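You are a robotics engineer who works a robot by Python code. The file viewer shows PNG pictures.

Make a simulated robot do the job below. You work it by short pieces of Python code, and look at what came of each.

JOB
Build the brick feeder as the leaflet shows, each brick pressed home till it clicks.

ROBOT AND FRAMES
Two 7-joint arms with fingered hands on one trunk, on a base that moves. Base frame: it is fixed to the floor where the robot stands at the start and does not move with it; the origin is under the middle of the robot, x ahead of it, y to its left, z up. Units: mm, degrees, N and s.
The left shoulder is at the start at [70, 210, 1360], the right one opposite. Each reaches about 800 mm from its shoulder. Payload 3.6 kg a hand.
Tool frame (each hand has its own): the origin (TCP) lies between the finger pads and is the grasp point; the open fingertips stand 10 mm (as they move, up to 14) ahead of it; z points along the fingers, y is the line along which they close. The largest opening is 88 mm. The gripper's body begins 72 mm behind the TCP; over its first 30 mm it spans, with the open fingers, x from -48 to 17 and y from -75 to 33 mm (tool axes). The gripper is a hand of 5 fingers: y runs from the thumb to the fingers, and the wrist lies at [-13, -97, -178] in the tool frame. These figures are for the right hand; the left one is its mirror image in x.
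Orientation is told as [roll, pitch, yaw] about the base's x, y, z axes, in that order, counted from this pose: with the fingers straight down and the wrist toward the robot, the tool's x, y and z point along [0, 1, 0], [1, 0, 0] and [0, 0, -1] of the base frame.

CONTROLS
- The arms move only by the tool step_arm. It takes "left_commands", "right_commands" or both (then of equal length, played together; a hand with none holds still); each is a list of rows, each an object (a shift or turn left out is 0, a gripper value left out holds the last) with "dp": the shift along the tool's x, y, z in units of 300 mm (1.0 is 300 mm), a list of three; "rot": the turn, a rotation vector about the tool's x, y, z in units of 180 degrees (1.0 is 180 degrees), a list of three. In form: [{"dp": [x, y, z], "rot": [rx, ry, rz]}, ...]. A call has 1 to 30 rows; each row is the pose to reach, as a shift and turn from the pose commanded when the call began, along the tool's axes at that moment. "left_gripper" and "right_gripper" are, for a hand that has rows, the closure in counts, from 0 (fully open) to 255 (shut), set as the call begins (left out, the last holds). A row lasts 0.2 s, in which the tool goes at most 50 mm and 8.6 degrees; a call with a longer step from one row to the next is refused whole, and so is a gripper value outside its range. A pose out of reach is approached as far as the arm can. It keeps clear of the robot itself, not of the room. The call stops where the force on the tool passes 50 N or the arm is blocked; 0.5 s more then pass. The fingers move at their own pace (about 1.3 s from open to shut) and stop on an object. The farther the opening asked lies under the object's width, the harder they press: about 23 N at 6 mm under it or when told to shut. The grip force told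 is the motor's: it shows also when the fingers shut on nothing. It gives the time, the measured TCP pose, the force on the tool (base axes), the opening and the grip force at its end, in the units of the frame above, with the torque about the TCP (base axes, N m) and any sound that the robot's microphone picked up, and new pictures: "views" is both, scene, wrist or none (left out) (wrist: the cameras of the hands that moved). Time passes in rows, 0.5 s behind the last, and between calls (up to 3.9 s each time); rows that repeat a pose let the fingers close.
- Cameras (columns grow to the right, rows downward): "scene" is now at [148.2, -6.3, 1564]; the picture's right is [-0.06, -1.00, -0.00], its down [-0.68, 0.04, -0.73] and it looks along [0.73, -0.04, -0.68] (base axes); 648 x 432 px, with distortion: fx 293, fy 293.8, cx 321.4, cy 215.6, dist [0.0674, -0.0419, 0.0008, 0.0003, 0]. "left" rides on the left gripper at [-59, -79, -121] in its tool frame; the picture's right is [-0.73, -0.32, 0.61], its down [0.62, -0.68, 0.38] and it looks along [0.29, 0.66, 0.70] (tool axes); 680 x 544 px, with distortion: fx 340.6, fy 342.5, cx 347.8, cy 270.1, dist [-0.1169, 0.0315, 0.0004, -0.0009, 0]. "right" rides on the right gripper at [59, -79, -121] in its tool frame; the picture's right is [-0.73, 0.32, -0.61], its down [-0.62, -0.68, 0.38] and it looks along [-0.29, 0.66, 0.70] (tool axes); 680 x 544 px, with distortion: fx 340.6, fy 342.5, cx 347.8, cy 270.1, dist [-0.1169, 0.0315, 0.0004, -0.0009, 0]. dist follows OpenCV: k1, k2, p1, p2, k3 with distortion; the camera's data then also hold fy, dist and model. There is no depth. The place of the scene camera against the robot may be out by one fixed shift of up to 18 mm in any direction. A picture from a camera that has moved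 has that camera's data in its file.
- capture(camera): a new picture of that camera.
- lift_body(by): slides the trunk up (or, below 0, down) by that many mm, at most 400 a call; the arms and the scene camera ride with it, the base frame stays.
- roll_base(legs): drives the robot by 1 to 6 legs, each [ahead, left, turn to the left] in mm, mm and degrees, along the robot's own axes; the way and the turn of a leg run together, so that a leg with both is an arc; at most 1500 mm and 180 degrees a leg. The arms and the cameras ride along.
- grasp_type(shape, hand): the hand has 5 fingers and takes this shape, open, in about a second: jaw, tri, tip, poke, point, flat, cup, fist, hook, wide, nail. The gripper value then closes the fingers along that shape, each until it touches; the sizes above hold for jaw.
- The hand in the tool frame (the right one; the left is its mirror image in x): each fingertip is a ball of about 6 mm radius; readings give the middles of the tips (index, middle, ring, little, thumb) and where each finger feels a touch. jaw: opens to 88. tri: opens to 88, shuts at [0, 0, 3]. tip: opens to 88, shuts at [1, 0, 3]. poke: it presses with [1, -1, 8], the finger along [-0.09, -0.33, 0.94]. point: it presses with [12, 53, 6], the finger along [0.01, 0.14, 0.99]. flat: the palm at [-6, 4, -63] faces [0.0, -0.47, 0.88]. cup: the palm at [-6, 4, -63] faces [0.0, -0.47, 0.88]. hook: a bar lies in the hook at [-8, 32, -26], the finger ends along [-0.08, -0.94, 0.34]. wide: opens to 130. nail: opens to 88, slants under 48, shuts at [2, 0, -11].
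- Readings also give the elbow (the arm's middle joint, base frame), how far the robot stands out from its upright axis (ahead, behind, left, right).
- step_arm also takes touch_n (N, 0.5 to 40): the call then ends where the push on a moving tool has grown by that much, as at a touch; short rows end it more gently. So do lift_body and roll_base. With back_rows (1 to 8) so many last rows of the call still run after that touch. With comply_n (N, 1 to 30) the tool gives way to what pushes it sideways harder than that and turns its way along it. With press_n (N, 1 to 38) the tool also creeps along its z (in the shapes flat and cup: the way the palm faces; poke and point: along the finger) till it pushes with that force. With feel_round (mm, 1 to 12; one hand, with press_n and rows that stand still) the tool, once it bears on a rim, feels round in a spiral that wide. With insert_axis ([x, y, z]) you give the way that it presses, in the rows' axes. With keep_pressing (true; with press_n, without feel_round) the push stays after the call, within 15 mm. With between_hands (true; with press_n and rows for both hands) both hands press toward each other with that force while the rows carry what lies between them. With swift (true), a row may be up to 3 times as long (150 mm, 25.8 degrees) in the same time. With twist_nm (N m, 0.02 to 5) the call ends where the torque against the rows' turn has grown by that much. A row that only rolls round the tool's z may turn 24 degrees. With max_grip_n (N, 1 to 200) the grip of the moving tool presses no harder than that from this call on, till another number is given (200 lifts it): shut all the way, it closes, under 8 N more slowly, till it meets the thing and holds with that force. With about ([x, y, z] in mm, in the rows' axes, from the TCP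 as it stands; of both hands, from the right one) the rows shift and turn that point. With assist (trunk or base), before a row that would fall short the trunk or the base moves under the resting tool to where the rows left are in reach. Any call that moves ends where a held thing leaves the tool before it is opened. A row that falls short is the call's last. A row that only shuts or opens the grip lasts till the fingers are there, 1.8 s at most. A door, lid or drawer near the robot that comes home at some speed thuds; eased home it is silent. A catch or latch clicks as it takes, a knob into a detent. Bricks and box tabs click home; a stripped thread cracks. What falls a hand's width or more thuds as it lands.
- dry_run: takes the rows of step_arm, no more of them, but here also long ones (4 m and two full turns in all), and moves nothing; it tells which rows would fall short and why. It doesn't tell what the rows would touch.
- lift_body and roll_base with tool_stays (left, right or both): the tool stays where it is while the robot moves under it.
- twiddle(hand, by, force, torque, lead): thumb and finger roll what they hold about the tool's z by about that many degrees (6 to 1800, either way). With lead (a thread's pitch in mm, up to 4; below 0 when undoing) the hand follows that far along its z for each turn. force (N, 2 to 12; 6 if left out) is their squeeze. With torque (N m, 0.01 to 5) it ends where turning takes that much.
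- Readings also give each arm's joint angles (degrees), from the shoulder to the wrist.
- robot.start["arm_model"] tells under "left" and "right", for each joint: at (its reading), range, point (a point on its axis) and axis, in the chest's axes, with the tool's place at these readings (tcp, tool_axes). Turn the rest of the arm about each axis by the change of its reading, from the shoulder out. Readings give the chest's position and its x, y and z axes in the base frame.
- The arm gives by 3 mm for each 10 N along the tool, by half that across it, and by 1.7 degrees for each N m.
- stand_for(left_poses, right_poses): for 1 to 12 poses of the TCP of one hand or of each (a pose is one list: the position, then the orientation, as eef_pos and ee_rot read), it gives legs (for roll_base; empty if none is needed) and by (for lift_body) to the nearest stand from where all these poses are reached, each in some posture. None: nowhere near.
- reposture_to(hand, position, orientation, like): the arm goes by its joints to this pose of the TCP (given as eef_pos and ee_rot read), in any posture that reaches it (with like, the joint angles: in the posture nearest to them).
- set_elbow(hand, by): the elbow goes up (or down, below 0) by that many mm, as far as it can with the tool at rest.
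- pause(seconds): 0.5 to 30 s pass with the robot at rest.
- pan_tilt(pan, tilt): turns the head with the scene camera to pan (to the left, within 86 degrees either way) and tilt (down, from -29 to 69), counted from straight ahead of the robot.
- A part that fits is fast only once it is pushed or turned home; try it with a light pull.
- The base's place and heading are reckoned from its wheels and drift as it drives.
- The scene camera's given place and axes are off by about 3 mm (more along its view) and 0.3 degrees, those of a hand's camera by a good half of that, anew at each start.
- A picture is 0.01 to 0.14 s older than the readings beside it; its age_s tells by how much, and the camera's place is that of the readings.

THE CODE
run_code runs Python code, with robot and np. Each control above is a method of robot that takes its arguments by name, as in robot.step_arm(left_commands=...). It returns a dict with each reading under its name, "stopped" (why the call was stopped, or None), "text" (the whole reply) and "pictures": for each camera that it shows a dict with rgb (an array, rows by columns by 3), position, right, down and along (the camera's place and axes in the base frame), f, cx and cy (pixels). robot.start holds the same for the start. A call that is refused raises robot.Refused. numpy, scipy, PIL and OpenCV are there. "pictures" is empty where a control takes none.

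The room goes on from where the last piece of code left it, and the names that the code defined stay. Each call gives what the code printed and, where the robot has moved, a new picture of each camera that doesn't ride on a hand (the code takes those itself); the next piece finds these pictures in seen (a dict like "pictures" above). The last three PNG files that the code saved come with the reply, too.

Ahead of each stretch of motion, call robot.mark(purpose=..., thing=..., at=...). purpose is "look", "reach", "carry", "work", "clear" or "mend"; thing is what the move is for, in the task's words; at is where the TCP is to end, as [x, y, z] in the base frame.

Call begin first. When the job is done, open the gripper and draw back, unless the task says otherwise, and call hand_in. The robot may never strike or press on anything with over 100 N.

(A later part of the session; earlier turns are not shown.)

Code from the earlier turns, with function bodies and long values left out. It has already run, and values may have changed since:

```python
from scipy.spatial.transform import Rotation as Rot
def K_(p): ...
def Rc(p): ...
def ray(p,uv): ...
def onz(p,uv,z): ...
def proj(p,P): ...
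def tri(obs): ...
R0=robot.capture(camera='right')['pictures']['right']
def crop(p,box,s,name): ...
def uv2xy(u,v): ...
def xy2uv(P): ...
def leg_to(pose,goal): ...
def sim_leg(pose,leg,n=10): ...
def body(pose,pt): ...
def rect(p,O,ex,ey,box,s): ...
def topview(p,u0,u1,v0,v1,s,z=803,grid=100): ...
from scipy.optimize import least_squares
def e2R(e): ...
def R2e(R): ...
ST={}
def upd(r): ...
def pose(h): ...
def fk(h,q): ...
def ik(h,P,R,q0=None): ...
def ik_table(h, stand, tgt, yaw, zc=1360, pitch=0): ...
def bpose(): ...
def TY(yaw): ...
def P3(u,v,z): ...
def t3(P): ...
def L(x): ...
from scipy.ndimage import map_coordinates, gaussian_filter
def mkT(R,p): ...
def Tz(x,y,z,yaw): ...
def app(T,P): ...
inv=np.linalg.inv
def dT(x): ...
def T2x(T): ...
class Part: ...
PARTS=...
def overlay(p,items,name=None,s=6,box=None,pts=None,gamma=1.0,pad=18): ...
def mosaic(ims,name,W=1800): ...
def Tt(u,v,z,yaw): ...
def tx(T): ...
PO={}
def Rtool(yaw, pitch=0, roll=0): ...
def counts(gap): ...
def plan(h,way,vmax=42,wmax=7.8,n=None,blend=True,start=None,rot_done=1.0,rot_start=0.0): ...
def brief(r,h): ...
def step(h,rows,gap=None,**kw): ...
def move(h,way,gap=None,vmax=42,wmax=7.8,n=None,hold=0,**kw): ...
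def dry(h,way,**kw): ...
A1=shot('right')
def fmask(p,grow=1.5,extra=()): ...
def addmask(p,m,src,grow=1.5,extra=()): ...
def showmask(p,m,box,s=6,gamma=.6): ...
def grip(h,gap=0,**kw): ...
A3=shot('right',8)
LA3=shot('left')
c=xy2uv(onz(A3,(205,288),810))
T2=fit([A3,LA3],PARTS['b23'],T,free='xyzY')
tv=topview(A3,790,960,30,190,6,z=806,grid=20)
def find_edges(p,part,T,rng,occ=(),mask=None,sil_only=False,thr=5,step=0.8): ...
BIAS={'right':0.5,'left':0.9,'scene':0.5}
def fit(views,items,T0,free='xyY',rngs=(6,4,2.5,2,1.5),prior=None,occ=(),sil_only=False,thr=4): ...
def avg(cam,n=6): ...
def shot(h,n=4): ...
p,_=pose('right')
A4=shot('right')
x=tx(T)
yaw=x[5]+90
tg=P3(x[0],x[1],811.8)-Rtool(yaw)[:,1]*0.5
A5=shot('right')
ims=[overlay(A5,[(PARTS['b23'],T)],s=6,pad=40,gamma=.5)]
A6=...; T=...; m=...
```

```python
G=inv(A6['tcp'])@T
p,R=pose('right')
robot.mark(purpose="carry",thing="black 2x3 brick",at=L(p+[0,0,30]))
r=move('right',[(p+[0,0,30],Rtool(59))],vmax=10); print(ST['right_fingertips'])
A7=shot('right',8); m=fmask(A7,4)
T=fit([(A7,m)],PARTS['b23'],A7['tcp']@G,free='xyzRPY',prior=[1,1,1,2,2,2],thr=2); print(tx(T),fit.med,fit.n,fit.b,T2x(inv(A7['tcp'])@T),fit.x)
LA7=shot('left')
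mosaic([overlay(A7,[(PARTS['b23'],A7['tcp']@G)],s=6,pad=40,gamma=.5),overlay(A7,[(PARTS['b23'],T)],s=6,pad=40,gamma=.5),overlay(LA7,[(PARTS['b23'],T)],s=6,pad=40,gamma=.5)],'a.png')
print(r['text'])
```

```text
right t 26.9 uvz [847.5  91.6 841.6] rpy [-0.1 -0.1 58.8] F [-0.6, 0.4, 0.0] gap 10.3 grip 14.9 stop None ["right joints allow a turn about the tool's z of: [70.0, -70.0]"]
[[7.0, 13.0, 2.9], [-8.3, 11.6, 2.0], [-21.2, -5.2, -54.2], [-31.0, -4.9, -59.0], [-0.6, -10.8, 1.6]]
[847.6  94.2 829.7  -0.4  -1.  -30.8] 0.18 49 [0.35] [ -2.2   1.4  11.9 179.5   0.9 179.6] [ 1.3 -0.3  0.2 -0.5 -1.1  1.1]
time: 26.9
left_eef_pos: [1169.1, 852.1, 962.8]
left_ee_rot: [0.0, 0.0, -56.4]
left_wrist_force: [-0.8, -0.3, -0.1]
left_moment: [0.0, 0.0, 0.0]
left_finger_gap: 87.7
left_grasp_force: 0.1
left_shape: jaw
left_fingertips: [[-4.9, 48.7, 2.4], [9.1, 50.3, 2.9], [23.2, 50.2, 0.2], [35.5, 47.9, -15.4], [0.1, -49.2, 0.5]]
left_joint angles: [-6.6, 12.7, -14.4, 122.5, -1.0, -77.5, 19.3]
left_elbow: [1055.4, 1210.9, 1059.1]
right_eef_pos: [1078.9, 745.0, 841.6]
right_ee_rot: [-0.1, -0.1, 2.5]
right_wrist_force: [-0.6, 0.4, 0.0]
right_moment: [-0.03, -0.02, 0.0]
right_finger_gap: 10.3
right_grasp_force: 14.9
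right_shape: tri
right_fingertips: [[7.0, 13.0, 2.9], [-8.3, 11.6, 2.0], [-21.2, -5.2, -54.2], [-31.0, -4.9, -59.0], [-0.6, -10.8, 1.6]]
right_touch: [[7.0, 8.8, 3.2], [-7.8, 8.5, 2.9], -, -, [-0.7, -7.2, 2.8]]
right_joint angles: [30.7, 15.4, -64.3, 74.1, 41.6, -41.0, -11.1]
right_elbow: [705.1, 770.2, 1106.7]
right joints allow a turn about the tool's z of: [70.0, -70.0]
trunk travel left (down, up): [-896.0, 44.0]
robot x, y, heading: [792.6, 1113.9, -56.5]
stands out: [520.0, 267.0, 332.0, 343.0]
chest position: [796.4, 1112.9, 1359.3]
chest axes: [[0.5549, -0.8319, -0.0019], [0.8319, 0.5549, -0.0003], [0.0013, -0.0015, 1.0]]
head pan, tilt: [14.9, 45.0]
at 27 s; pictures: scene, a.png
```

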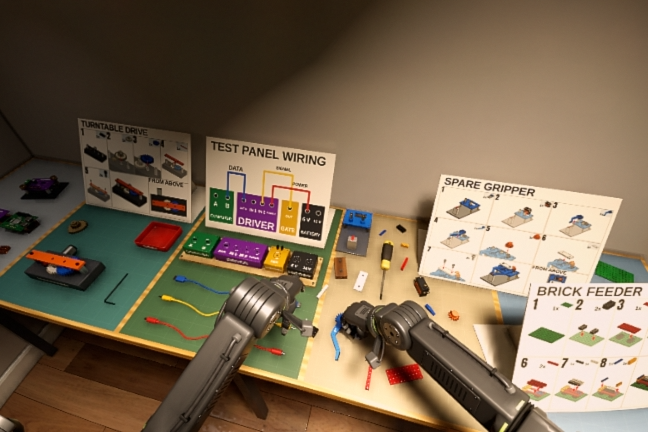

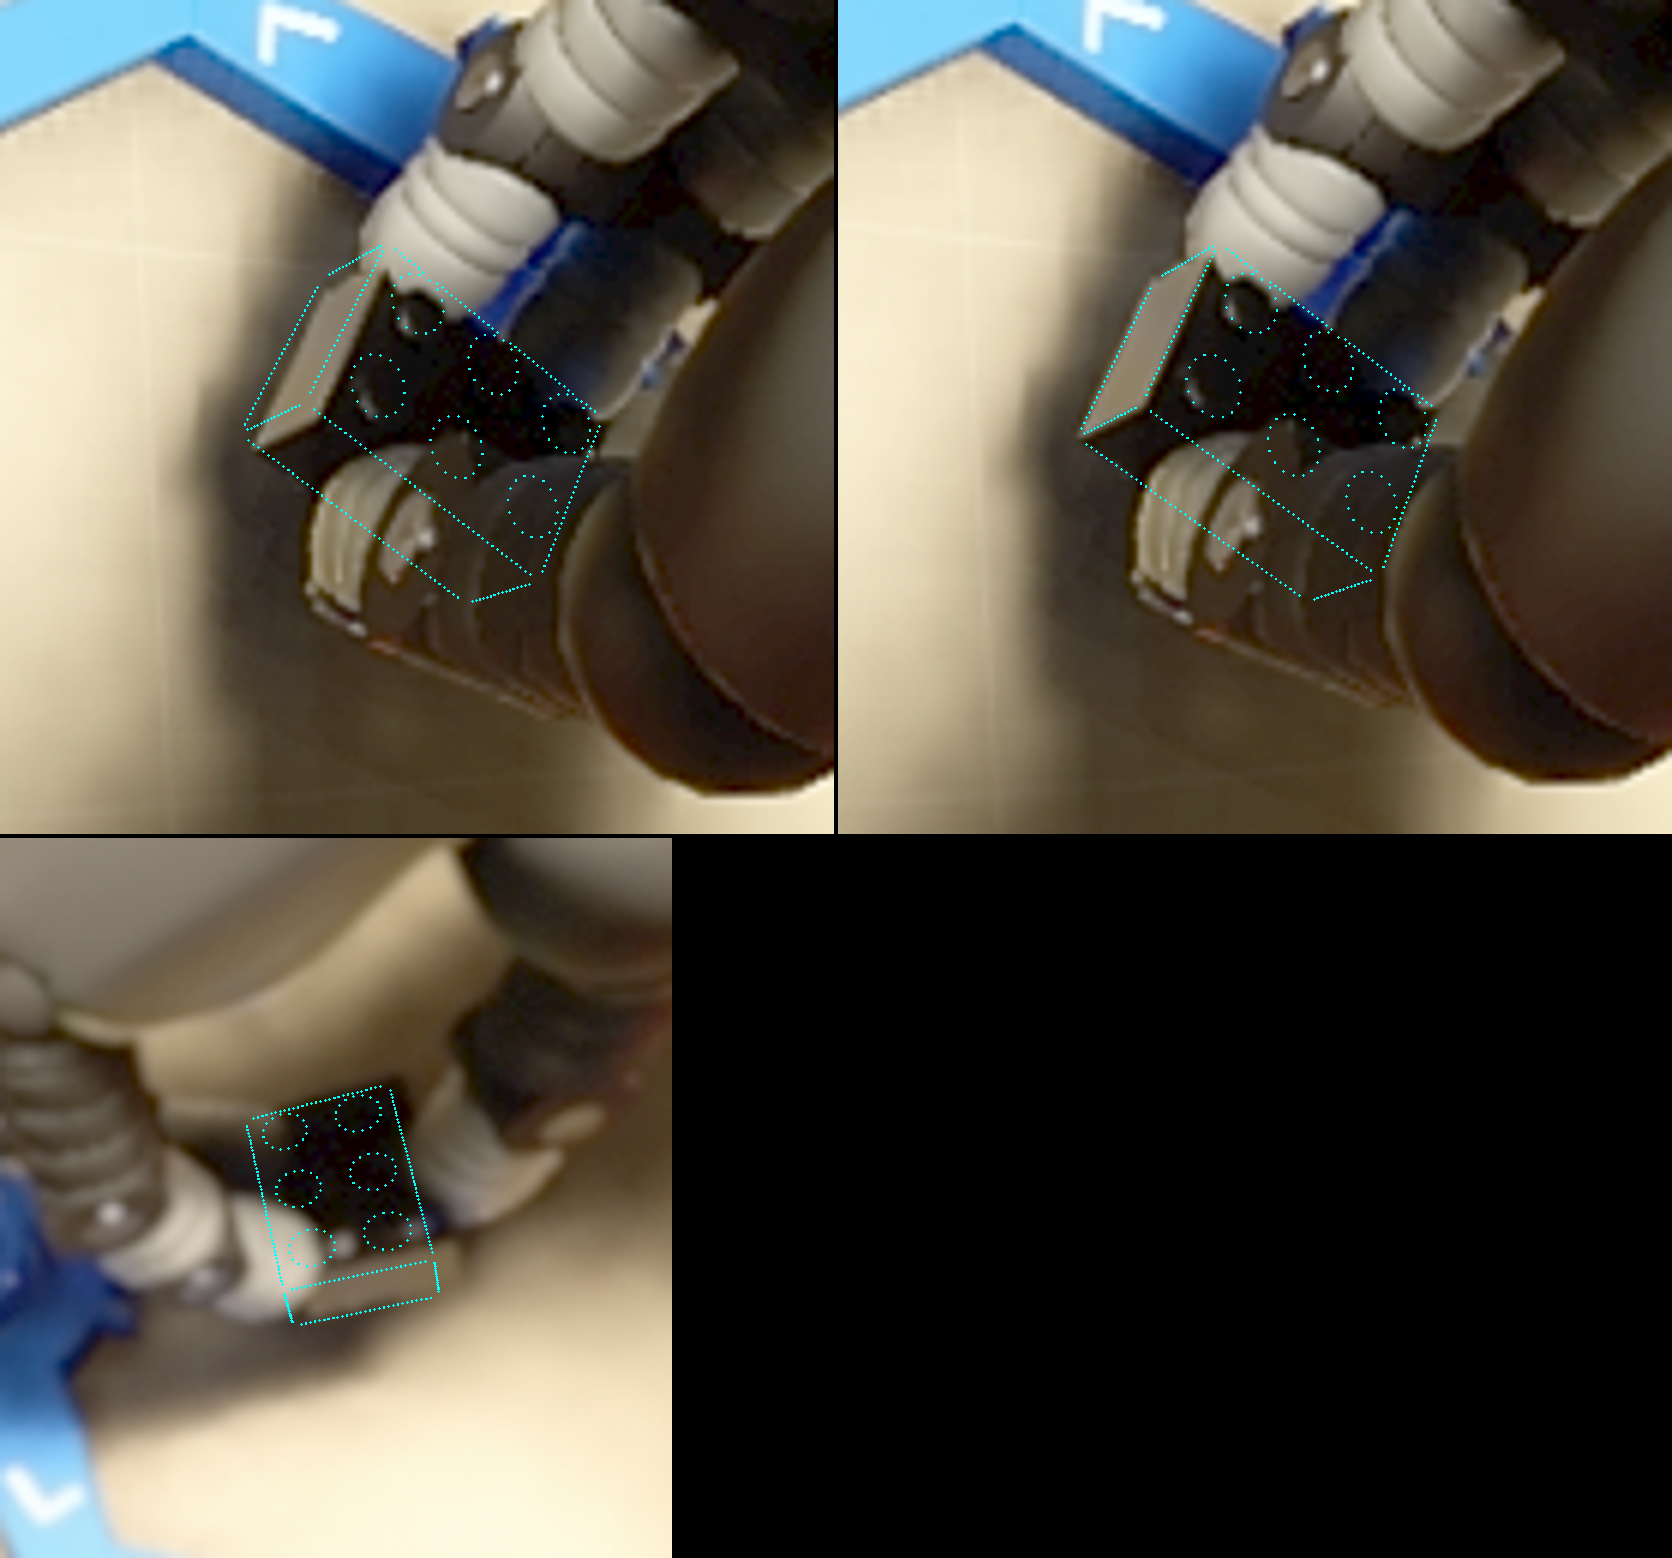

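```python
G=inv(A7['tcp'])@T
way=[(P3(830,80,900),None),(P3(600,-25,930),Rtool(0))]
dry('right',way)
robot.mark(purpose="carry",thing="black 2x3 brick",at=L(way[-1][0]))
r=move('right',way); print(ST['right_fingertips'],ST.get('right_touch'),ST['right_elbow'],ST['stands out'])
A8=shot('right',8); m=fmask(A8,4)
T=fit([(A8,m)],PARTS['b23'],A8['tcp']@G,free='xyzRPY',prior=[1,1,1,2,2,2],thr=2); print(tx(T),fit.med,fit.n,fit.b,T2x(inv(A8['tcp'])@T),fit.x)
mosaic([overlay(A8,[(PARTS['b23'],A8['tcp']@G)],s=6,pad=40,gamma=.5),overlay(A8,[(PARTS['b23'],T)],s=6,pad=40,gamma=.5)],'a.png')
def route(goals):
    q=bpose(); legs=[]
    for u,v,h in goals:
        g=(*uv2xy(u,v),TY(h)); legs.append(leg_to(q,g))
        for w in sim_leg(q,legs[-1],5): print(xy2uv(w[:2]),round(w[2]+56.3),'corner',round(np.hypot(*(xy2uv(w[:2])-[5,-20]))),'Lh',xy2uv(body(w,(490,190))),'Rh',xy2uv(body(w,(410,-230))),'Rel',xy2uv(body(w,(60,-490))))
        q=g
    return legs
legs=route([(560,-450,0),(30,-450,0),(-345,30,90)]); print(legs)
for v0 in (0,30,80):
  print(ik_table('right',(-345,v0,90),(92,485,816),69.3),ik_table('right',(-320,v0,80),(92,485,816),69.3))
```

```text
10 every row is in reach
right fingertips at the last pose, as now bent (base frame): [[820.0, 699.0, 929.0], [808.0, 691.0, 929.0], [788.0, 697.0, 987.0], [779.0, 692.0, 991.0], [801.0, 714.0, 930.0]]
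right t 29.4 uvz [598.  -27.2 931.4] rpy [0.1 0.  0.2] F [0.9, 1.0, -0.2] gap 10.3 grip 15.3 stop None ["right joints allow a turn about the tool's z of: [20.0, -280.0]"]
[[7.0, 13.0, 2.9], [-8.3, 11.6, 2.0], [-21.2, -5.2, -54.2], [-31.0, -4.9, -59.0], [-0.6, -10.8, 1.6]] [[6.7, 9.1, 3.0], [-8.2, 9.2, 3.4], None, None, [-0.1, -6.8, 2.7]] [458.6, 841.0, 1150.6] [491.0, 267.0, 331.0, 510.0]
[596.1 -26.3 919.1  -1.   -0.6 -88.9] 0.14 51 [0.44] [ -1.9   0.9  12.3 179.    0.7 179.1] [-0.3 -0.5 -0.4 -0.5  0.1  0.5]
[ 763.2 -389.4] 0 corner 843 Lh [951.8 101.1] Rh [532.1  20. ] Rel [ 273.  -330.8]
[ 712.4 -404.6] 0 corner 805 Lh [901.4  85.8] Rh [481.6   4.9] Rel [ 222.3 -345.6]
[ 661.6 -419.8] 0 corner 769 Lh [850.9  70.5] Rh [431.1 -10.1] Rel [ 171.5 -360.4]
[ 610.8 -434.9] 0 corner 734 Lh [800.5  55.2] Rh [380.5 -25.1] Rel [ 120.8 -375.2]
[ 560. -450.] 0 corner 702 Lh [750.  40.] Rh [330. -40.] Rel [  70. -390.]
[ 454. -450.] 0 corner 622 Lh [644.  40.] Rh [224. -40.] Rel [ -36. -390.]
[ 348. -450.] 0 corner 550 Lh [538.  40.] Rh [118. -40.] Rel [-142. -390.]
[ 242. -450.] 0 corner 491 Lh [432.  40.] Rh [ 12. -40.] Rel [-248. -390.]
[ 136. -450.] 0 corner 450 Lh [326.  40.] Rh [-94. -40.] Rel [-354. -390.]
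[  30. -450.] 0 corner 431 Lh [220.  40.] Rh [-200.  -40.] Rel [-460. -390.]
[ -99.5 -412.9] 18 corner 407 Lh [232.6  -5.5] Rh [-191.6   48.2] Rel [-547.  -204.4]
[-211.3 -337.5] 36 corner 384 Lh [230.5 -52.8] Rh [-156.3  129.4] Rel [-572.4   -0.9]
[-294.2 -231.3] 54 corner 366 Lh [213.9 -97. ] Rh [-97.7 195.8] Rel [-533.7  200.4]
[-340.3 -104.7] 72 corner 356 Lh [ 184.4 -134. ] Rh [-21.4 240.8] Rel [-434.7  379.9]
[-345.   30.] 90 corner 354 Lh [ 145. -160.] Rh [ 65. 260.] Rel [-285.  520.]
[[-75.41379377007415, -254.10860725825103, 0.20000000000000284], [2.842170943040401e-14, -529.9999999999999, 0.0], [82.46680715673203, -671.5154297048184, 90.0]]
(array([  3.,  52., -29.,  70.,  27., -26.,  45.]), np.float64(0.0), array([-242.2,  442.4, 1161.3]), array([ -3. , 462.5, 993.8])) (array([ 12.,  45., -34.,  69.,  27., -30.,  35.]), np.float64(0.0), array([-254.4,  431.3, 1140.4]), array([ -3. , 462.5, 993.8]))
(array([  1.,  50., -28.,  75.,  20., -31.,  51.]), np.float64(0.0), array([-248.4,  466.2, 1153.4]), array([ -3. , 462.5, 993.8])) (array([ 10.,  43., -34.,  74.,  20., -33.,  42.]), np.float64(0.0), array([-260. ,  455. , 1133.7]), array([ -3. , 462.5, 993.8]))
(array([ -1.,  47., -28.,  82.,  11., -37.,  58.]), np.float64(0.0), array([-253.2,  503.8, 1140. ]), array([ -3. , 462.5, 993.8])) (array([  8.,  40., -35.,  81.,  11., -39.,  49.]), np.float64(0.0), array([-264.7,  491.7, 1121.7]), array([ -3. , 462.5, 993.8]))
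at 29 s; pictures: scene, a.png
```

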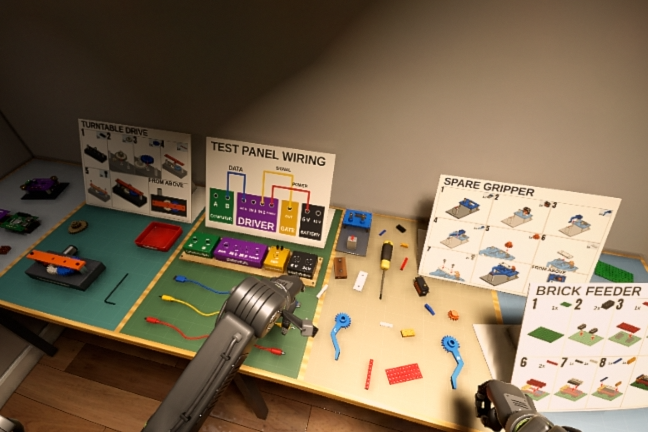

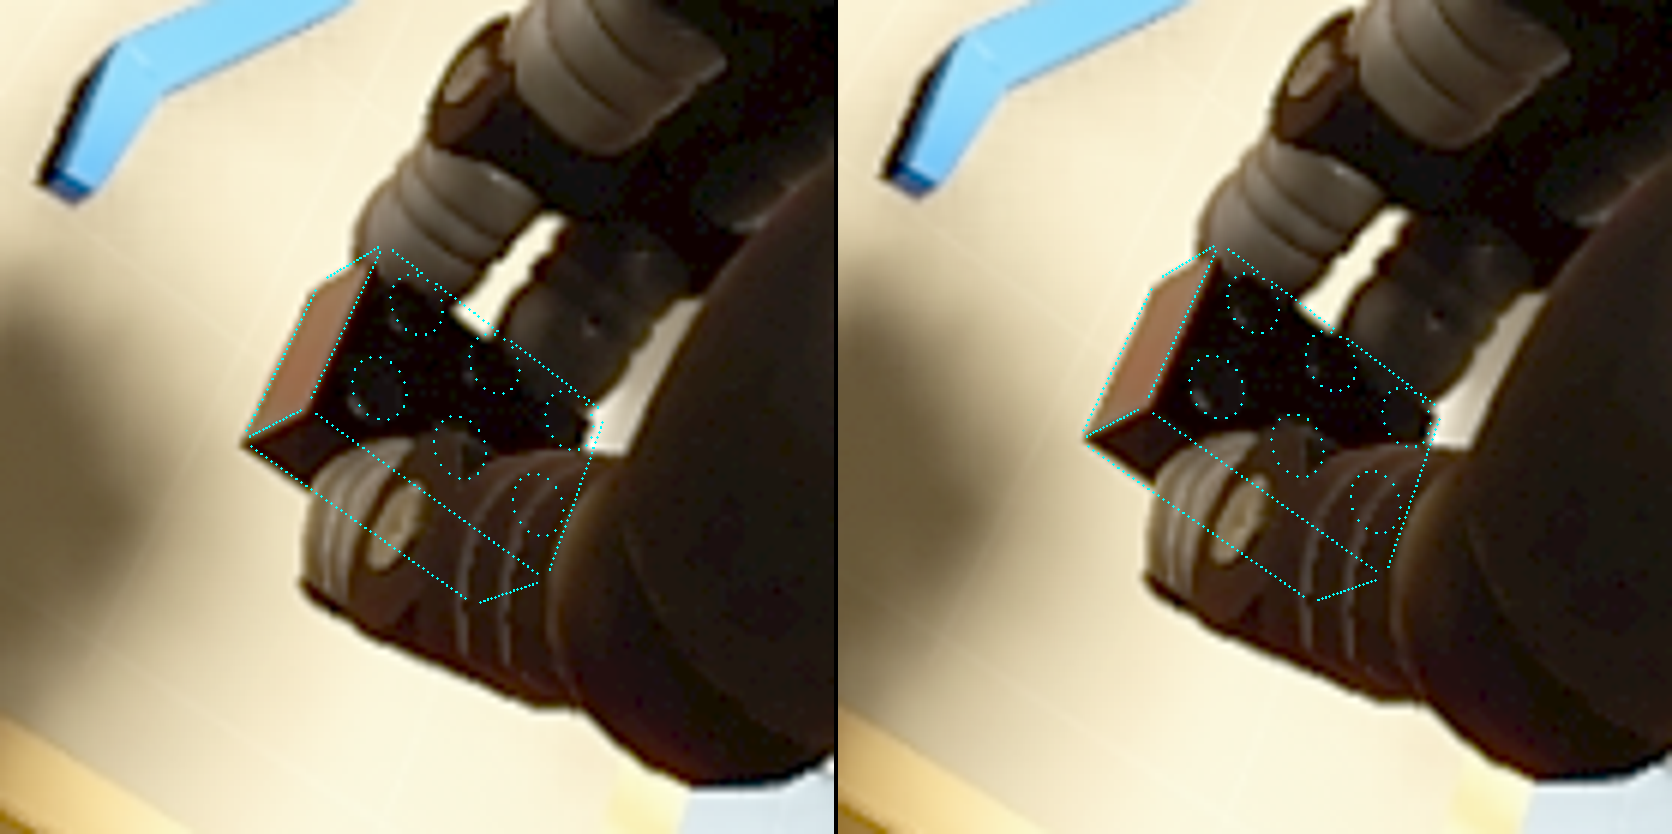

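```python
G8=inv(A8['tcp'])@T
A8b=shot('right',8)
box=(295,290,385,370)
mosaic([overlay(p,[(PARTS['b23'],p['tcp']@G8)],s=9,box=box,gamma=.45) for p in (A6,A7,A8,A8b)],'a.png')
for p in (A1,A6,A7,A8):
    print(T2x(inv(p['tcp'])@mkT(Rc(p),p['position'])).round(2).tolist())
```

```text
[58.98, -81.02, -120.97, 28.95, 37.37, 155.98]
[59.14, -78.99, -121.01, 29.01, 37.3, 156.25]
[58.84, -79.99, -122.74, 28.86, 37.36, 156.03]
[58.53, -79.61, -122.1, 28.79, 37.24, 156.06]
at 29 s; pictures: a.png
```

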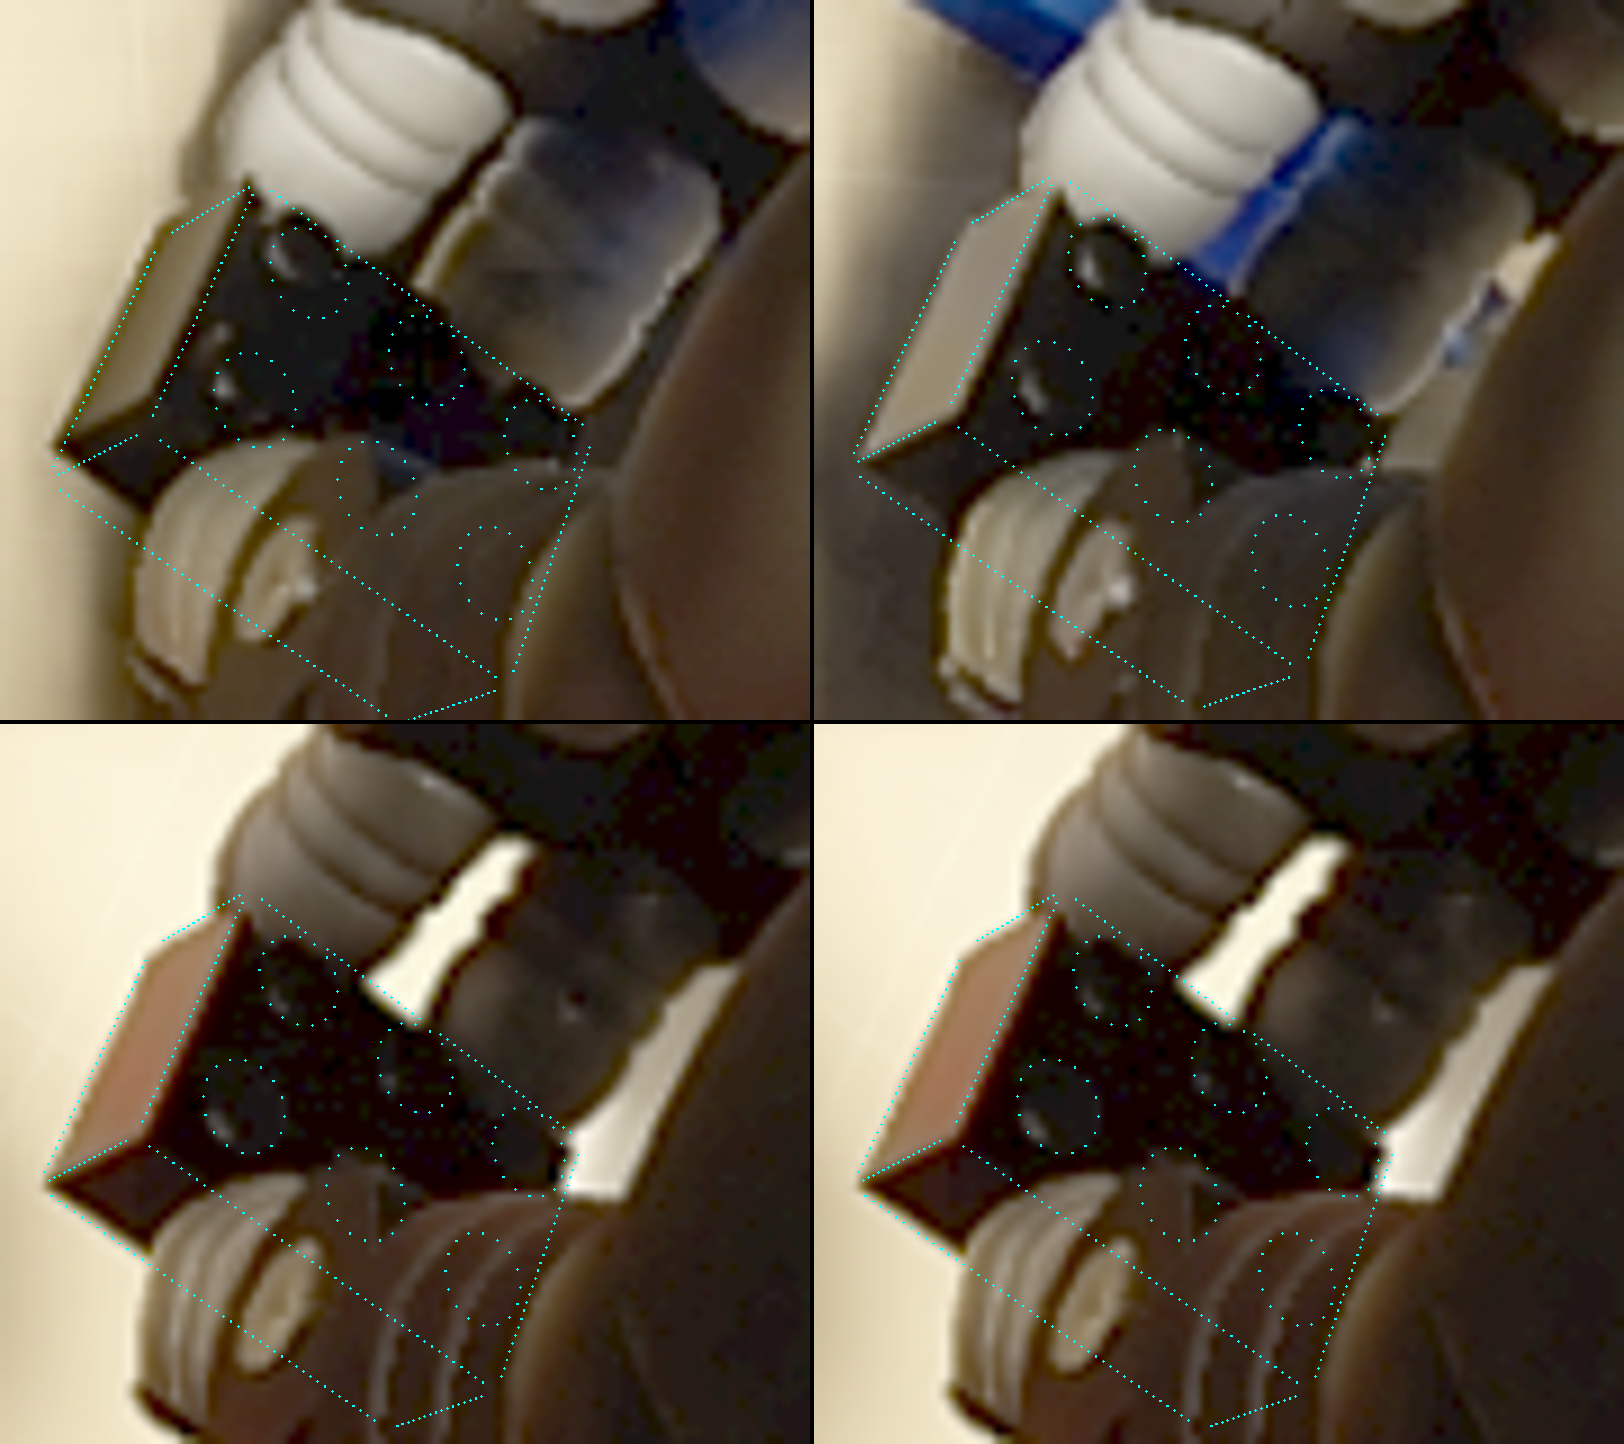

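```python
def Tmean(Ts,w=None):
    w=np.ones(len(Ts)) if w is None else np.array(w,float); w=w/w.sum()
    return mkT(Rot.from_matrix([T[:3,:3] for T in Ts]).mean(w).as_matrix(),sum(a*T[:3,3] for a,T in zip(w,Ts)))
def camT(p): return mkT(Rc(p),p['position'])
def rdT(h): return mkT(e2R(ST[h+'_ee_rot']),ST[h+'_eef_pos'])
XS=[inv(p['tcp'])@camT(p) for p in (A1,A3,A4,A6,A7,A8)]+[inv(mkT(e2R(robot.start['right_ee_rot']),robot.start['right_eef_pos']))@camT(R0)]
XR=Tmean(XS); print(T2x(XR).round(2).tolist()); XR[:3,3]=[59,-79.2,-121.2]
Mx=np.diag([-1,1,1,1.]); XL=Mx@XR@Mx
print(T2x(inv(XL)@inv(rdT('left'))@camT(robot.capture(camera='left')['pictures']['left'])).round(2).tolist())
XH={'right':XR,'left':XL}; EST={}
def reest(h,pred=None):
    c=camT(robot.capture(camera=h)['pictures'][h])@inv(XH[h]); M=Tmean([rdT(h),c])
    if pred is not None:
        d=T2x(inv(pred)@M)
        if np.linalg.norm(d[:3])<2.5 and np.linalg.norm(d[3:])<1: M=Tmean([M,pred],[.45,.55])
    EST[h]=M
def pose(h): return EST[h][:3,3].copy(),EST[h][:3,:3].copy()
def setcam(p,T):
    p['position']=T[:3,3].copy(); p['right'],p['down'],p['along']=T[:3,0].copy(),T[:3,1].copy(),T[:3,2].copy(); return p
def shot(h,n=4):
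    p=avg(h,n)
    if h!='scene':
        p['tcp']=EST[h].copy(); p['tips']=np.array(ST[h+'_fingertips']); p['shape']=ST[h+'_shape']; setcam(p,EST[h]@XH[h])
    return p
def upd(r):
    for k in ('left_touch','right_touch'): ST.pop(k,None)
    for k,v in r.items():
        if k!='pictures': ST[k]=v
    return r
def rowT(row): return mkT(Rot.from_rotvec(np.array(row['rot'])*np.pi).as_matrix(),np.array(row['dp'])*300)
def step(h,rows,gap=None,**kw):
    a={h+'_commands':rows}
    if gap is not None: a[h+'_gripper']=counts(gap)
    r=upd(robot.step_arm(**a,**kw))
    free=r['stopped'] is None and not kw.get('press_n') and np.linalg.norm(r[h+'_wrist_force'])<2.5
    reest(h,EST[h]@rowT(rows[-1]) if free else None); brief(r,h); return r
def brief(r,h):
    p,R=pose(h); e=R2e(Rot.from_euler('z',56.3,degrees=True).as_matrix()@R)
    extra=[l for l in r['text'].split('\n') if not l.startswith(('left_','right_','left joints','right joints','trunk travel','robot x','stands out','chest ','head pan','time'))]
    print(h,'t',r.get('time'),'uvz',t3(p),'rpy',e,'F',r.get(h+'_mean force',ST[h+'_wrist_force']),'gap',ST[h+'_finger_gap'],'grip',ST[h+'_grasp_force'],'stop',r['stopped'],extra)
def drive(legs,**kw):
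    r=upd(robot.roll_base(legs=legs,**kw)); reest('left'); reest('right')
    print('base',xy2uv(bpose()[:2]),round(bpose()[2]+56.3,1),r['stopped']); brief(r,'right'); return r
reest('left');reest('right')
GC=inv(camT(A8))@(A8['tcp']@G8)   # held brick in the camera's frame
G=XR@GC; print(T2x(G))
legs=route([(560,-450,0),(30,-450,0),(-345,-10,90)])
robot.mark(purpose="carry",thing="black 2x3 brick",at=L(P3(2,206,931)))
r=drive(legs); print(ST.get('right_touch'),ST['right_elbow'])
B0=shot('right'); SB0=shot('scene'); LB0=shot('left')
crop(B0,(0,0,680,544),2,'a.png'); topview(SB0,-200,400,0,700,2).save('b.png')
```

```text
[59.19, -79.61, -121.9, 28.89, 37.36, 156.07]
[0.05, -0.79, -0.33, -0.23, 0.01, 0.0]
[ -1.5   1.7  12.9 179.2   0.8 179.1]
[ 763.2 -389.4] 0 corner 843 Lh [951.8 101.1] Rh [532.1  20. ] Rel [ 273.  -330.8]
[ 712.4 -404.6] 0 corner 805 Lh [901.4  85.8] Rh [481.6   4.9] Rel [ 222.3 -345.6]
[ 661.6 -419.8] 0 corner 769 Lh [850.9  70.5] Rh [431.1 -10.1] Rel [ 171.5 -360.4]
[ 610.8 -434.9] 0 corner 734 Lh [800.5  55.2] Rh [380.5 -25.1] Rel [ 120.8 -375.2]
[ 560. -450.] 0 corner 702 Lh [750.  40.] Rh [330. -40.] Rel [  70. -390.]
[ 454. -450.] 0 corner 622 Lh [644.  40.] Rh [224. -40.] Rel [ -36. -390.]
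[ 348. -450.] 0 corner 550 Lh [538.  40.] Rh [118. -40.] Rel [-142. -390.]
[ 242. -450.] 0 corner 491 Lh [432.  40.] Rh [ 12. -40.] Rel [-248. -390.]
[ 136. -450.] 0 corner 450 Lh [326.  40.] Rh [-94. -40.] Rel [-354. -390.]
[  30. -450.] 0 corner 431 Lh [220.  40.] Rh [-200.  -40.] Rel [-460. -390.]
[ -94.3 -420. ] 18 corner 412 Lh [237.8 -12.7] Rh [-186.4   41. ] Rel [-541.8 -211.5]
[-203.3 -353.1] 36 corner 393 Lh [238.4 -68.3] Rh [-148.4  113.8] Rel [-564.5  -16.5]
[-286.3 -255.7] 54 corner 375 Lh [ 221.8 -121.4] Rh [-89.8 171.3] Rel [-525.8  176. ]
[-335.1 -137.5] 72 corner 360 Lh [ 189.6 -166.8] Rh [-16.2 207.9] Rel [-429.5  347. ]
[-345.  -10.] 90 corner 350 Lh [ 145. -200.] Rh [ 65. 220.] Rel [-285.  480.]
base [-340.7   -7.3] 88.6 None
right t 38.0 uvz [ -1.8 217.4 931.6] rpy [ 0.   0.2 88.9] F [-0.2, 0.2, -0.1] gap 10.0 grip 15.3 stop None ['cut short: leg 3']
[[7.1, 7.8, 3.3], [-6.7, 8.8, 2.7], None, None, [1.1, -8.2, 3.0]] [301.2, -176.3, 1150.6]
at 38 s; pictures: scene, a.png, b.png
```

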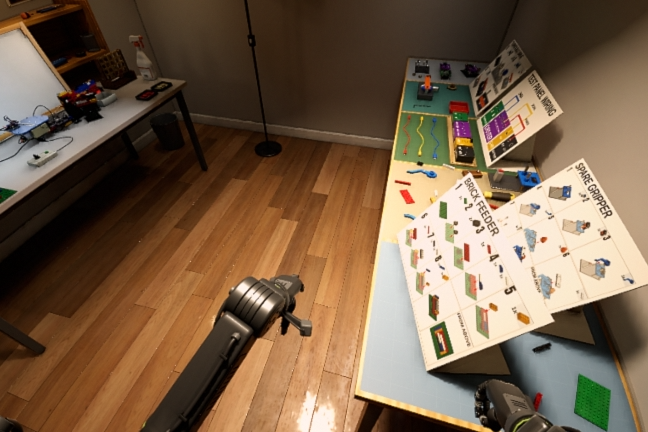

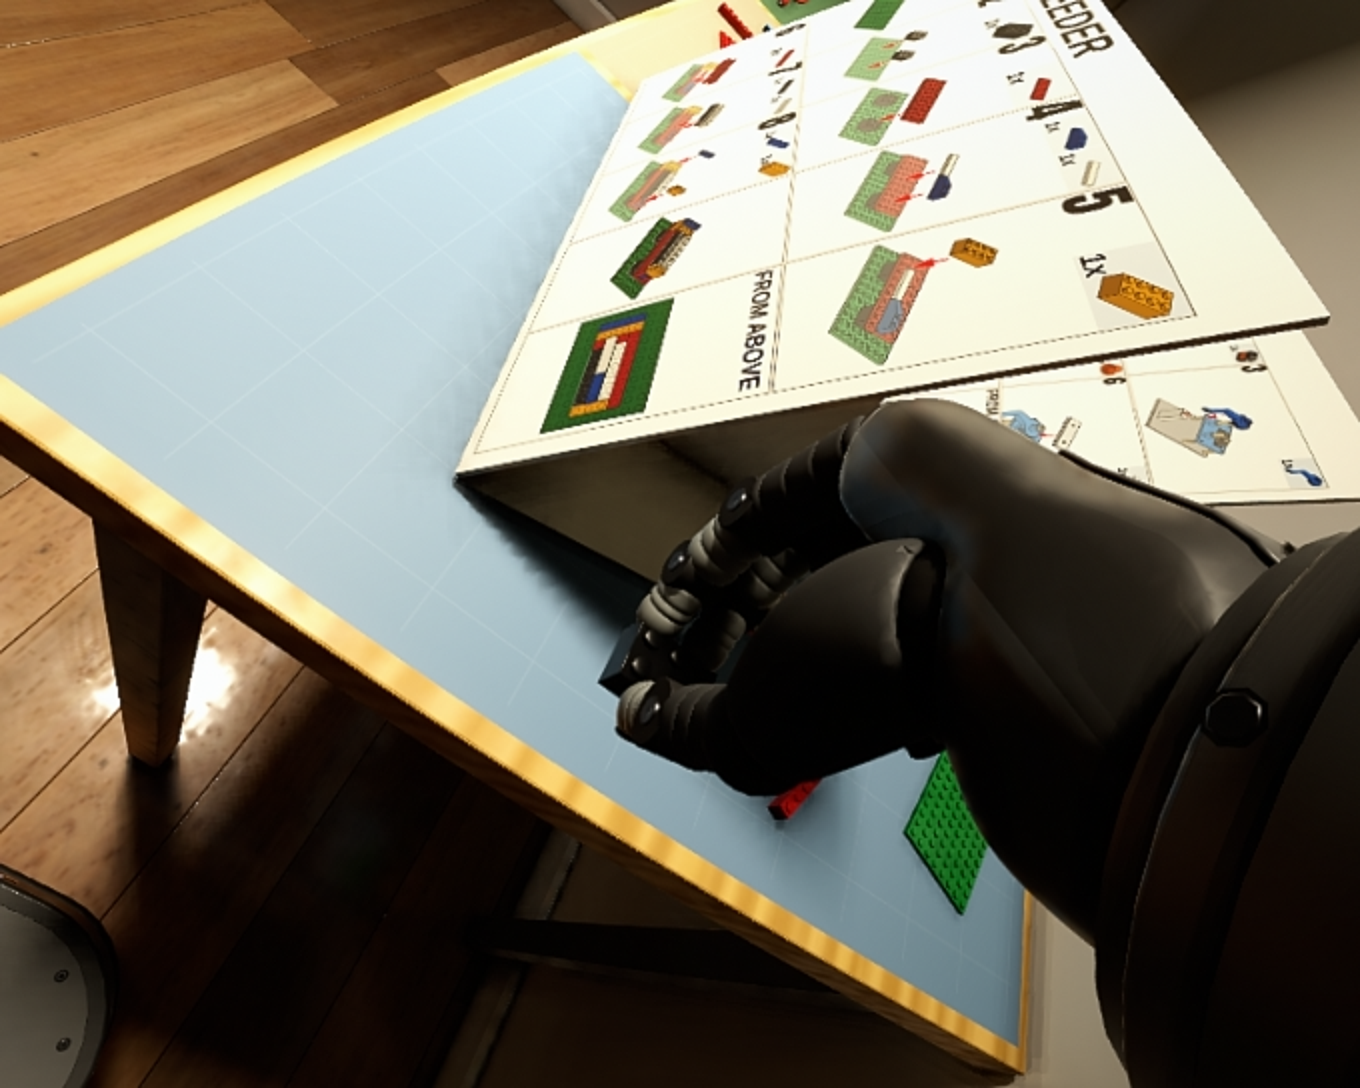

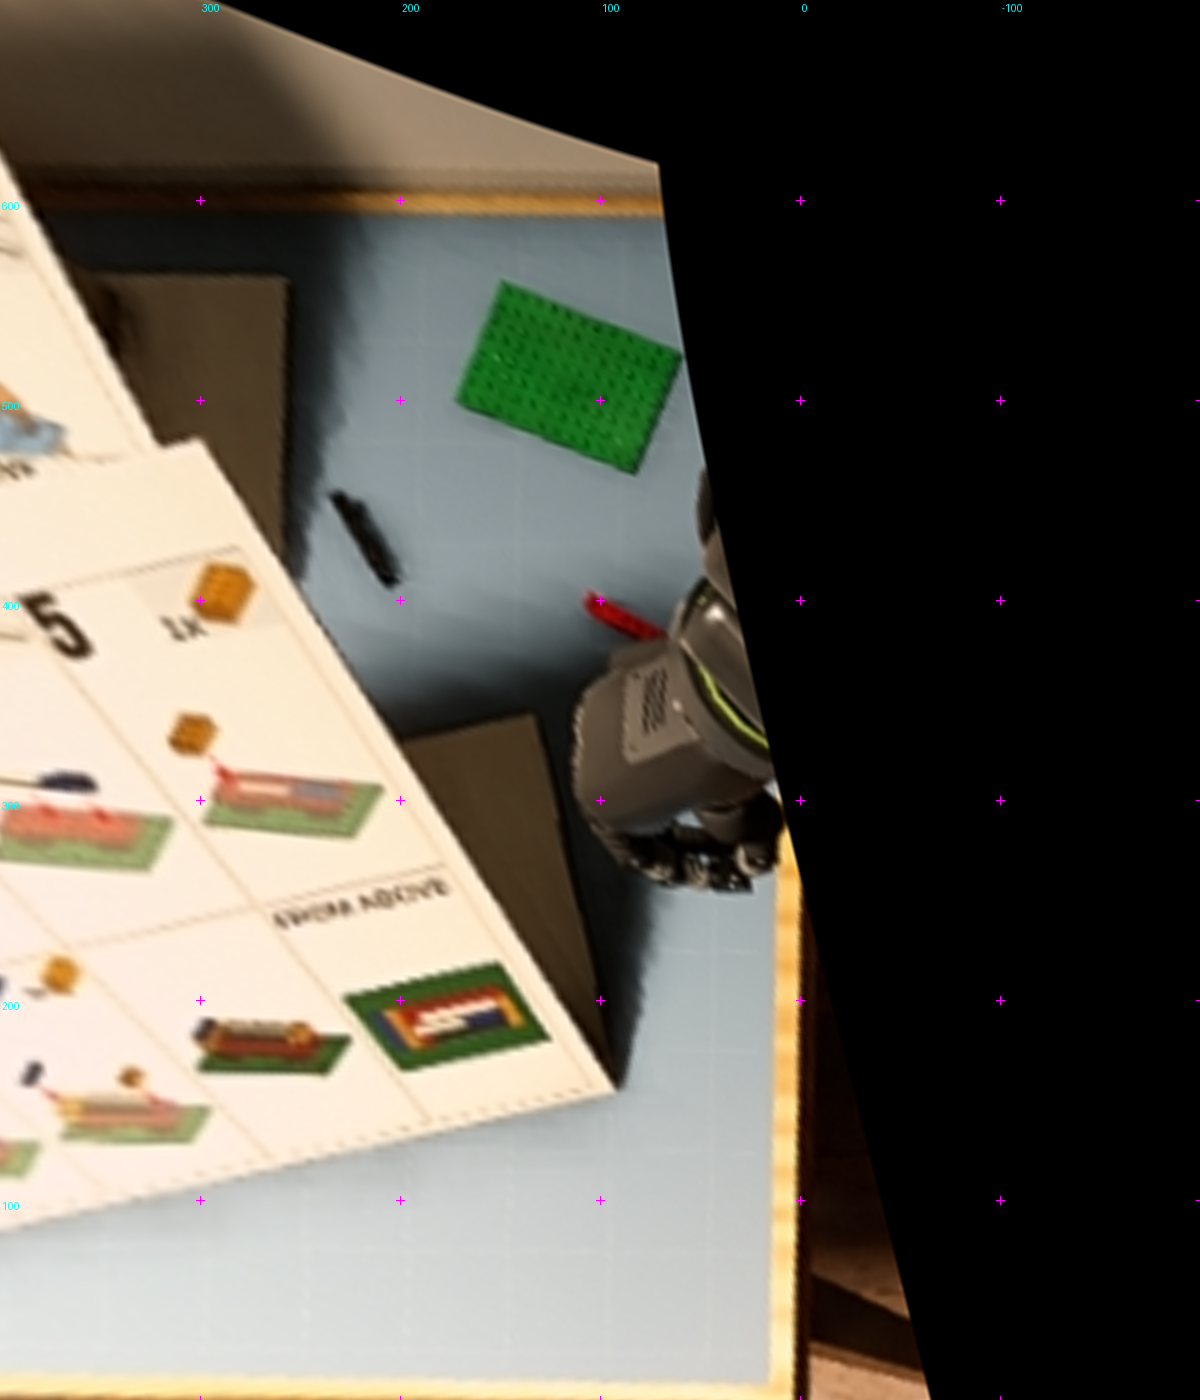

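```python
def slot(c0,c1,r0,r1,z,yaw=0): return Tz(((c0+c1+1)/2-6)*8,(4-(r0+r1+1)/2)*8,z,yaw)
BUILD=dict(green=('green',np.eye(4)),bA=('b23',slot(2,3,3,5,3.2,90)),bB=('b23',slot(8,9,3,5,3.2,90)),redp=('redp',slot(1,10,2,5,12.8)),
 slope=('slope',slot(7,10,4,4,16.0)),tile=('tile',slot(3,6,4,4,16.0)),o24=('o24',slot(1,2,2,5,16.0,90)),
 r3=('r18',slot(3,10,3,3,16.0)),r5=('r18',slot(3,10,5,5,16.0)),k16=('b16',slot(4,9,5,5,25.6)),w16=('b16',slot(4,9,3,3,25.6)),
 p14=('p14',slot(1,1,2,5,25.6,90)),o13=('o13',slot(10,10,3,5,25.6,90)))
DONE=['green']
def asm(T=np.eye(4),names=None): return [(PARTS[BUILD[n][0]],T@BUILD[n][1]) for n in (names or DONE)]
HANDPOLY={'right':[[(340,250),(422,205),(450,197),(500,205),(680,265),(680,544),(555,544),(545,465),(495,440),(468,378),(400,415),(375,420),(355,380),(365,320),(420,270),(380,300)]]}
HANDPOLY['left']=[[(2*347.8-x,y) for x,y in HANDPOLY['right'][0]]]
def hmask(p,grow=4): return fmask(p,grow,HANDPOLY[p['hand']])
TP=fit([SB0],PARTS['green'],Tt(116,511,800.5,69.3),free='xyY'); print(tx(TP),fit.med)
TP=fit([(B0,hmask(B0))],PARTS['green'],TP,free='xyY',rngs=(8,6,4,2,1.5)); print(tx(TP),fit.med,fit.n)
def nearest_sym(Tgoal,G,Tnow):
    c=[Tgoal@inv(G),Tgoal@Tz(0,0,0,180)@inv(G)]
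    return min(c,key=lambda T:Rot.from_matrix(T[:3,:3].T@Tnow[:3,:3]).magnitude())
Tg=nearest_sym(Tz(0,0,22,0)@TP@BUILD['bA'][1],G,EST['right'])
yaw=R2e(Tg[:3,:3])[2]+56.3; print(t3(Tg[:3,3]),yaw)
way=[(P3(25,390,895),None),(Tg[:3,3],Rtool(yaw))]
dry('right',way)
robot.mark(purpose="carry",thing="black 2x3 brick",at=L(Tg[:3,3]))
r=move('right',way); print(t3(np.array(ST['right_elbow'])))
B1=shot('right',8); m=hmask(B1)
TH=fit([(B1,m)],PARTS['b23'],B1['tcp']@G,free='xyzRPY',prior=[1,1,.5,1,1,1],thr=2); print(T2x(inv(B1['tcp'])@TH),fit.med,fit.n,fit.x)
TP=fit([(B1,m)],PARTS['green'],TP,free='xyzRPY',prior=[9,9,2,.5,.5,9],rngs=(8,6,4,2,1.5),occ=[(PARTS['b23'],TH)]); print(tx(TP),fit.med,fit.n,fit.b,fit.sd)
overlay(B1,[(PARTS['green'],TP),(PARTS['b23'],TH)],'a.png',s=6,gamma=.6)
```

```text
[115.6 511.1 800.5   0.    0.   68.2] 0.23
[117.8 501.5 800.5   0.    0.   68.6] 0.13 337
[ 92.8 494.5 838.6] 67.67189337489725
10 every row is in reach
right fingertips at the last pose, as now bent (base frame): [[684.0, 2.0, 836.0], [688.0, -12.0, 836.0], [675.0, -29.0, 894.0], [676.0, -39.0, 898.0], [664.0, -8.0, 836.0]]
right t 40.1 uvz [ 52.7 430.4 871.7] rpy [ 0.2  0.3 72.8] F [-1.1, 0.0, 0.9] gap 0.1 grip 6.7 stop stopped in row 9 (right hand): the held thing left the tool; the commanded pose is now the measured one ['heard: thud', 'stopped in row 9 (right hand): the held thing left the tool; the commanded pose is now the measured one']
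[-289.6  461.  1197. ]
[ -1.7   1.5  12.9 179.2   0.8 179. ] 1.07 6 [ 0.2 -0.2 -0.  -0.   0.   0. ]
[117.4 502.6 800.5   0.   -0.   68.1] 0.02 2 [0.5] [5.4 2.  1.2 0.3 0.3 5. ]
at 40 s; pictures: scene, a.png
```

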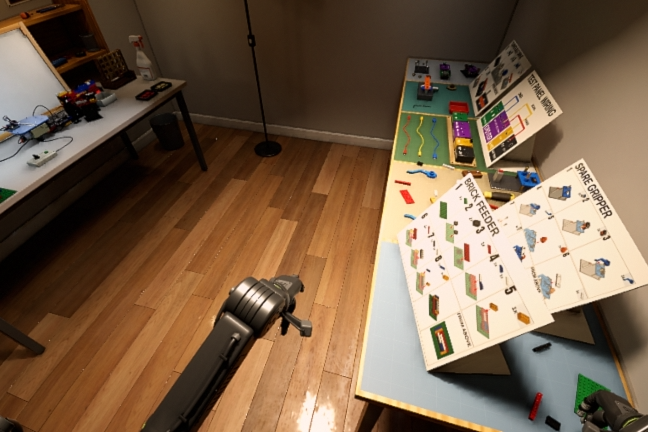

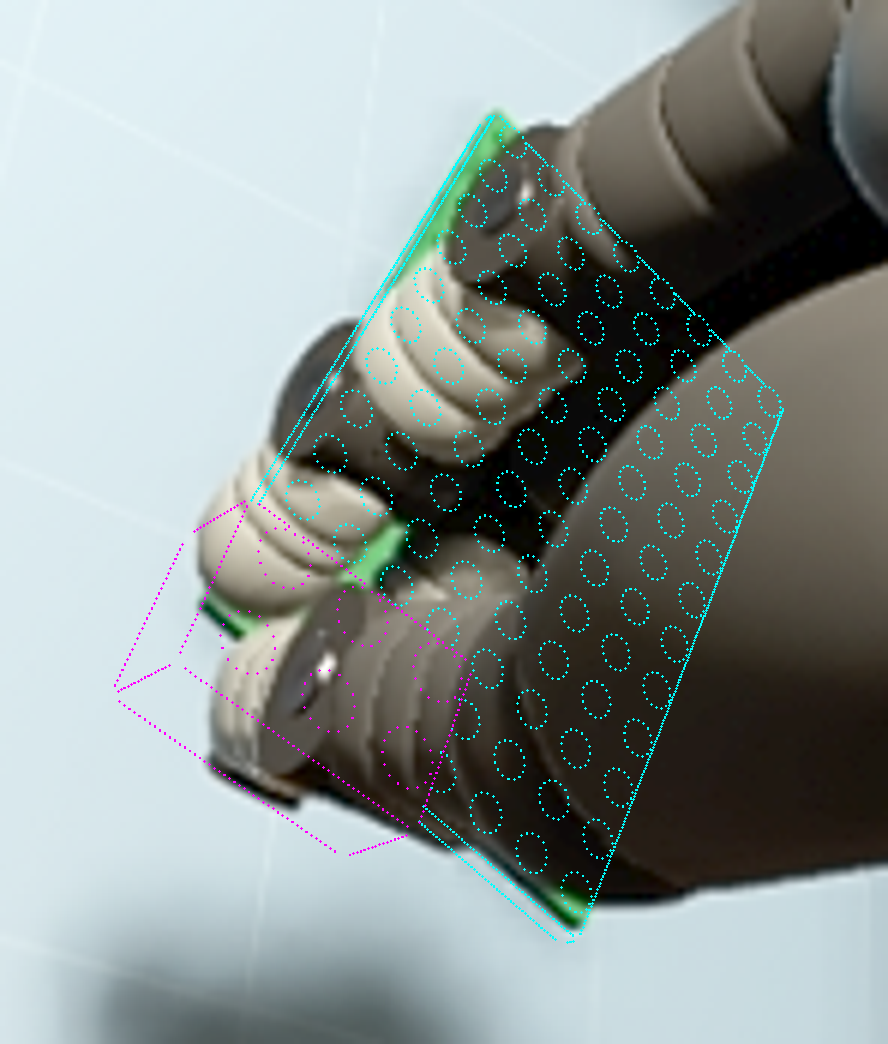

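```python
SB1=shot('scene',6)
crop(B1,(0,0,680,544),2,'a.png'); crop(SB1,(500,350,648,432),8,'b.png')
box=(295,290,385,370)
mosaic([overlay(p,[(PARTS['b23'],camT(p)@GC)],s=9,box=box,gamma=.45) for p in (A8,B0)],'c.png')
```

```text
at 40 s; pictures: a.png, b.png, c.png
```

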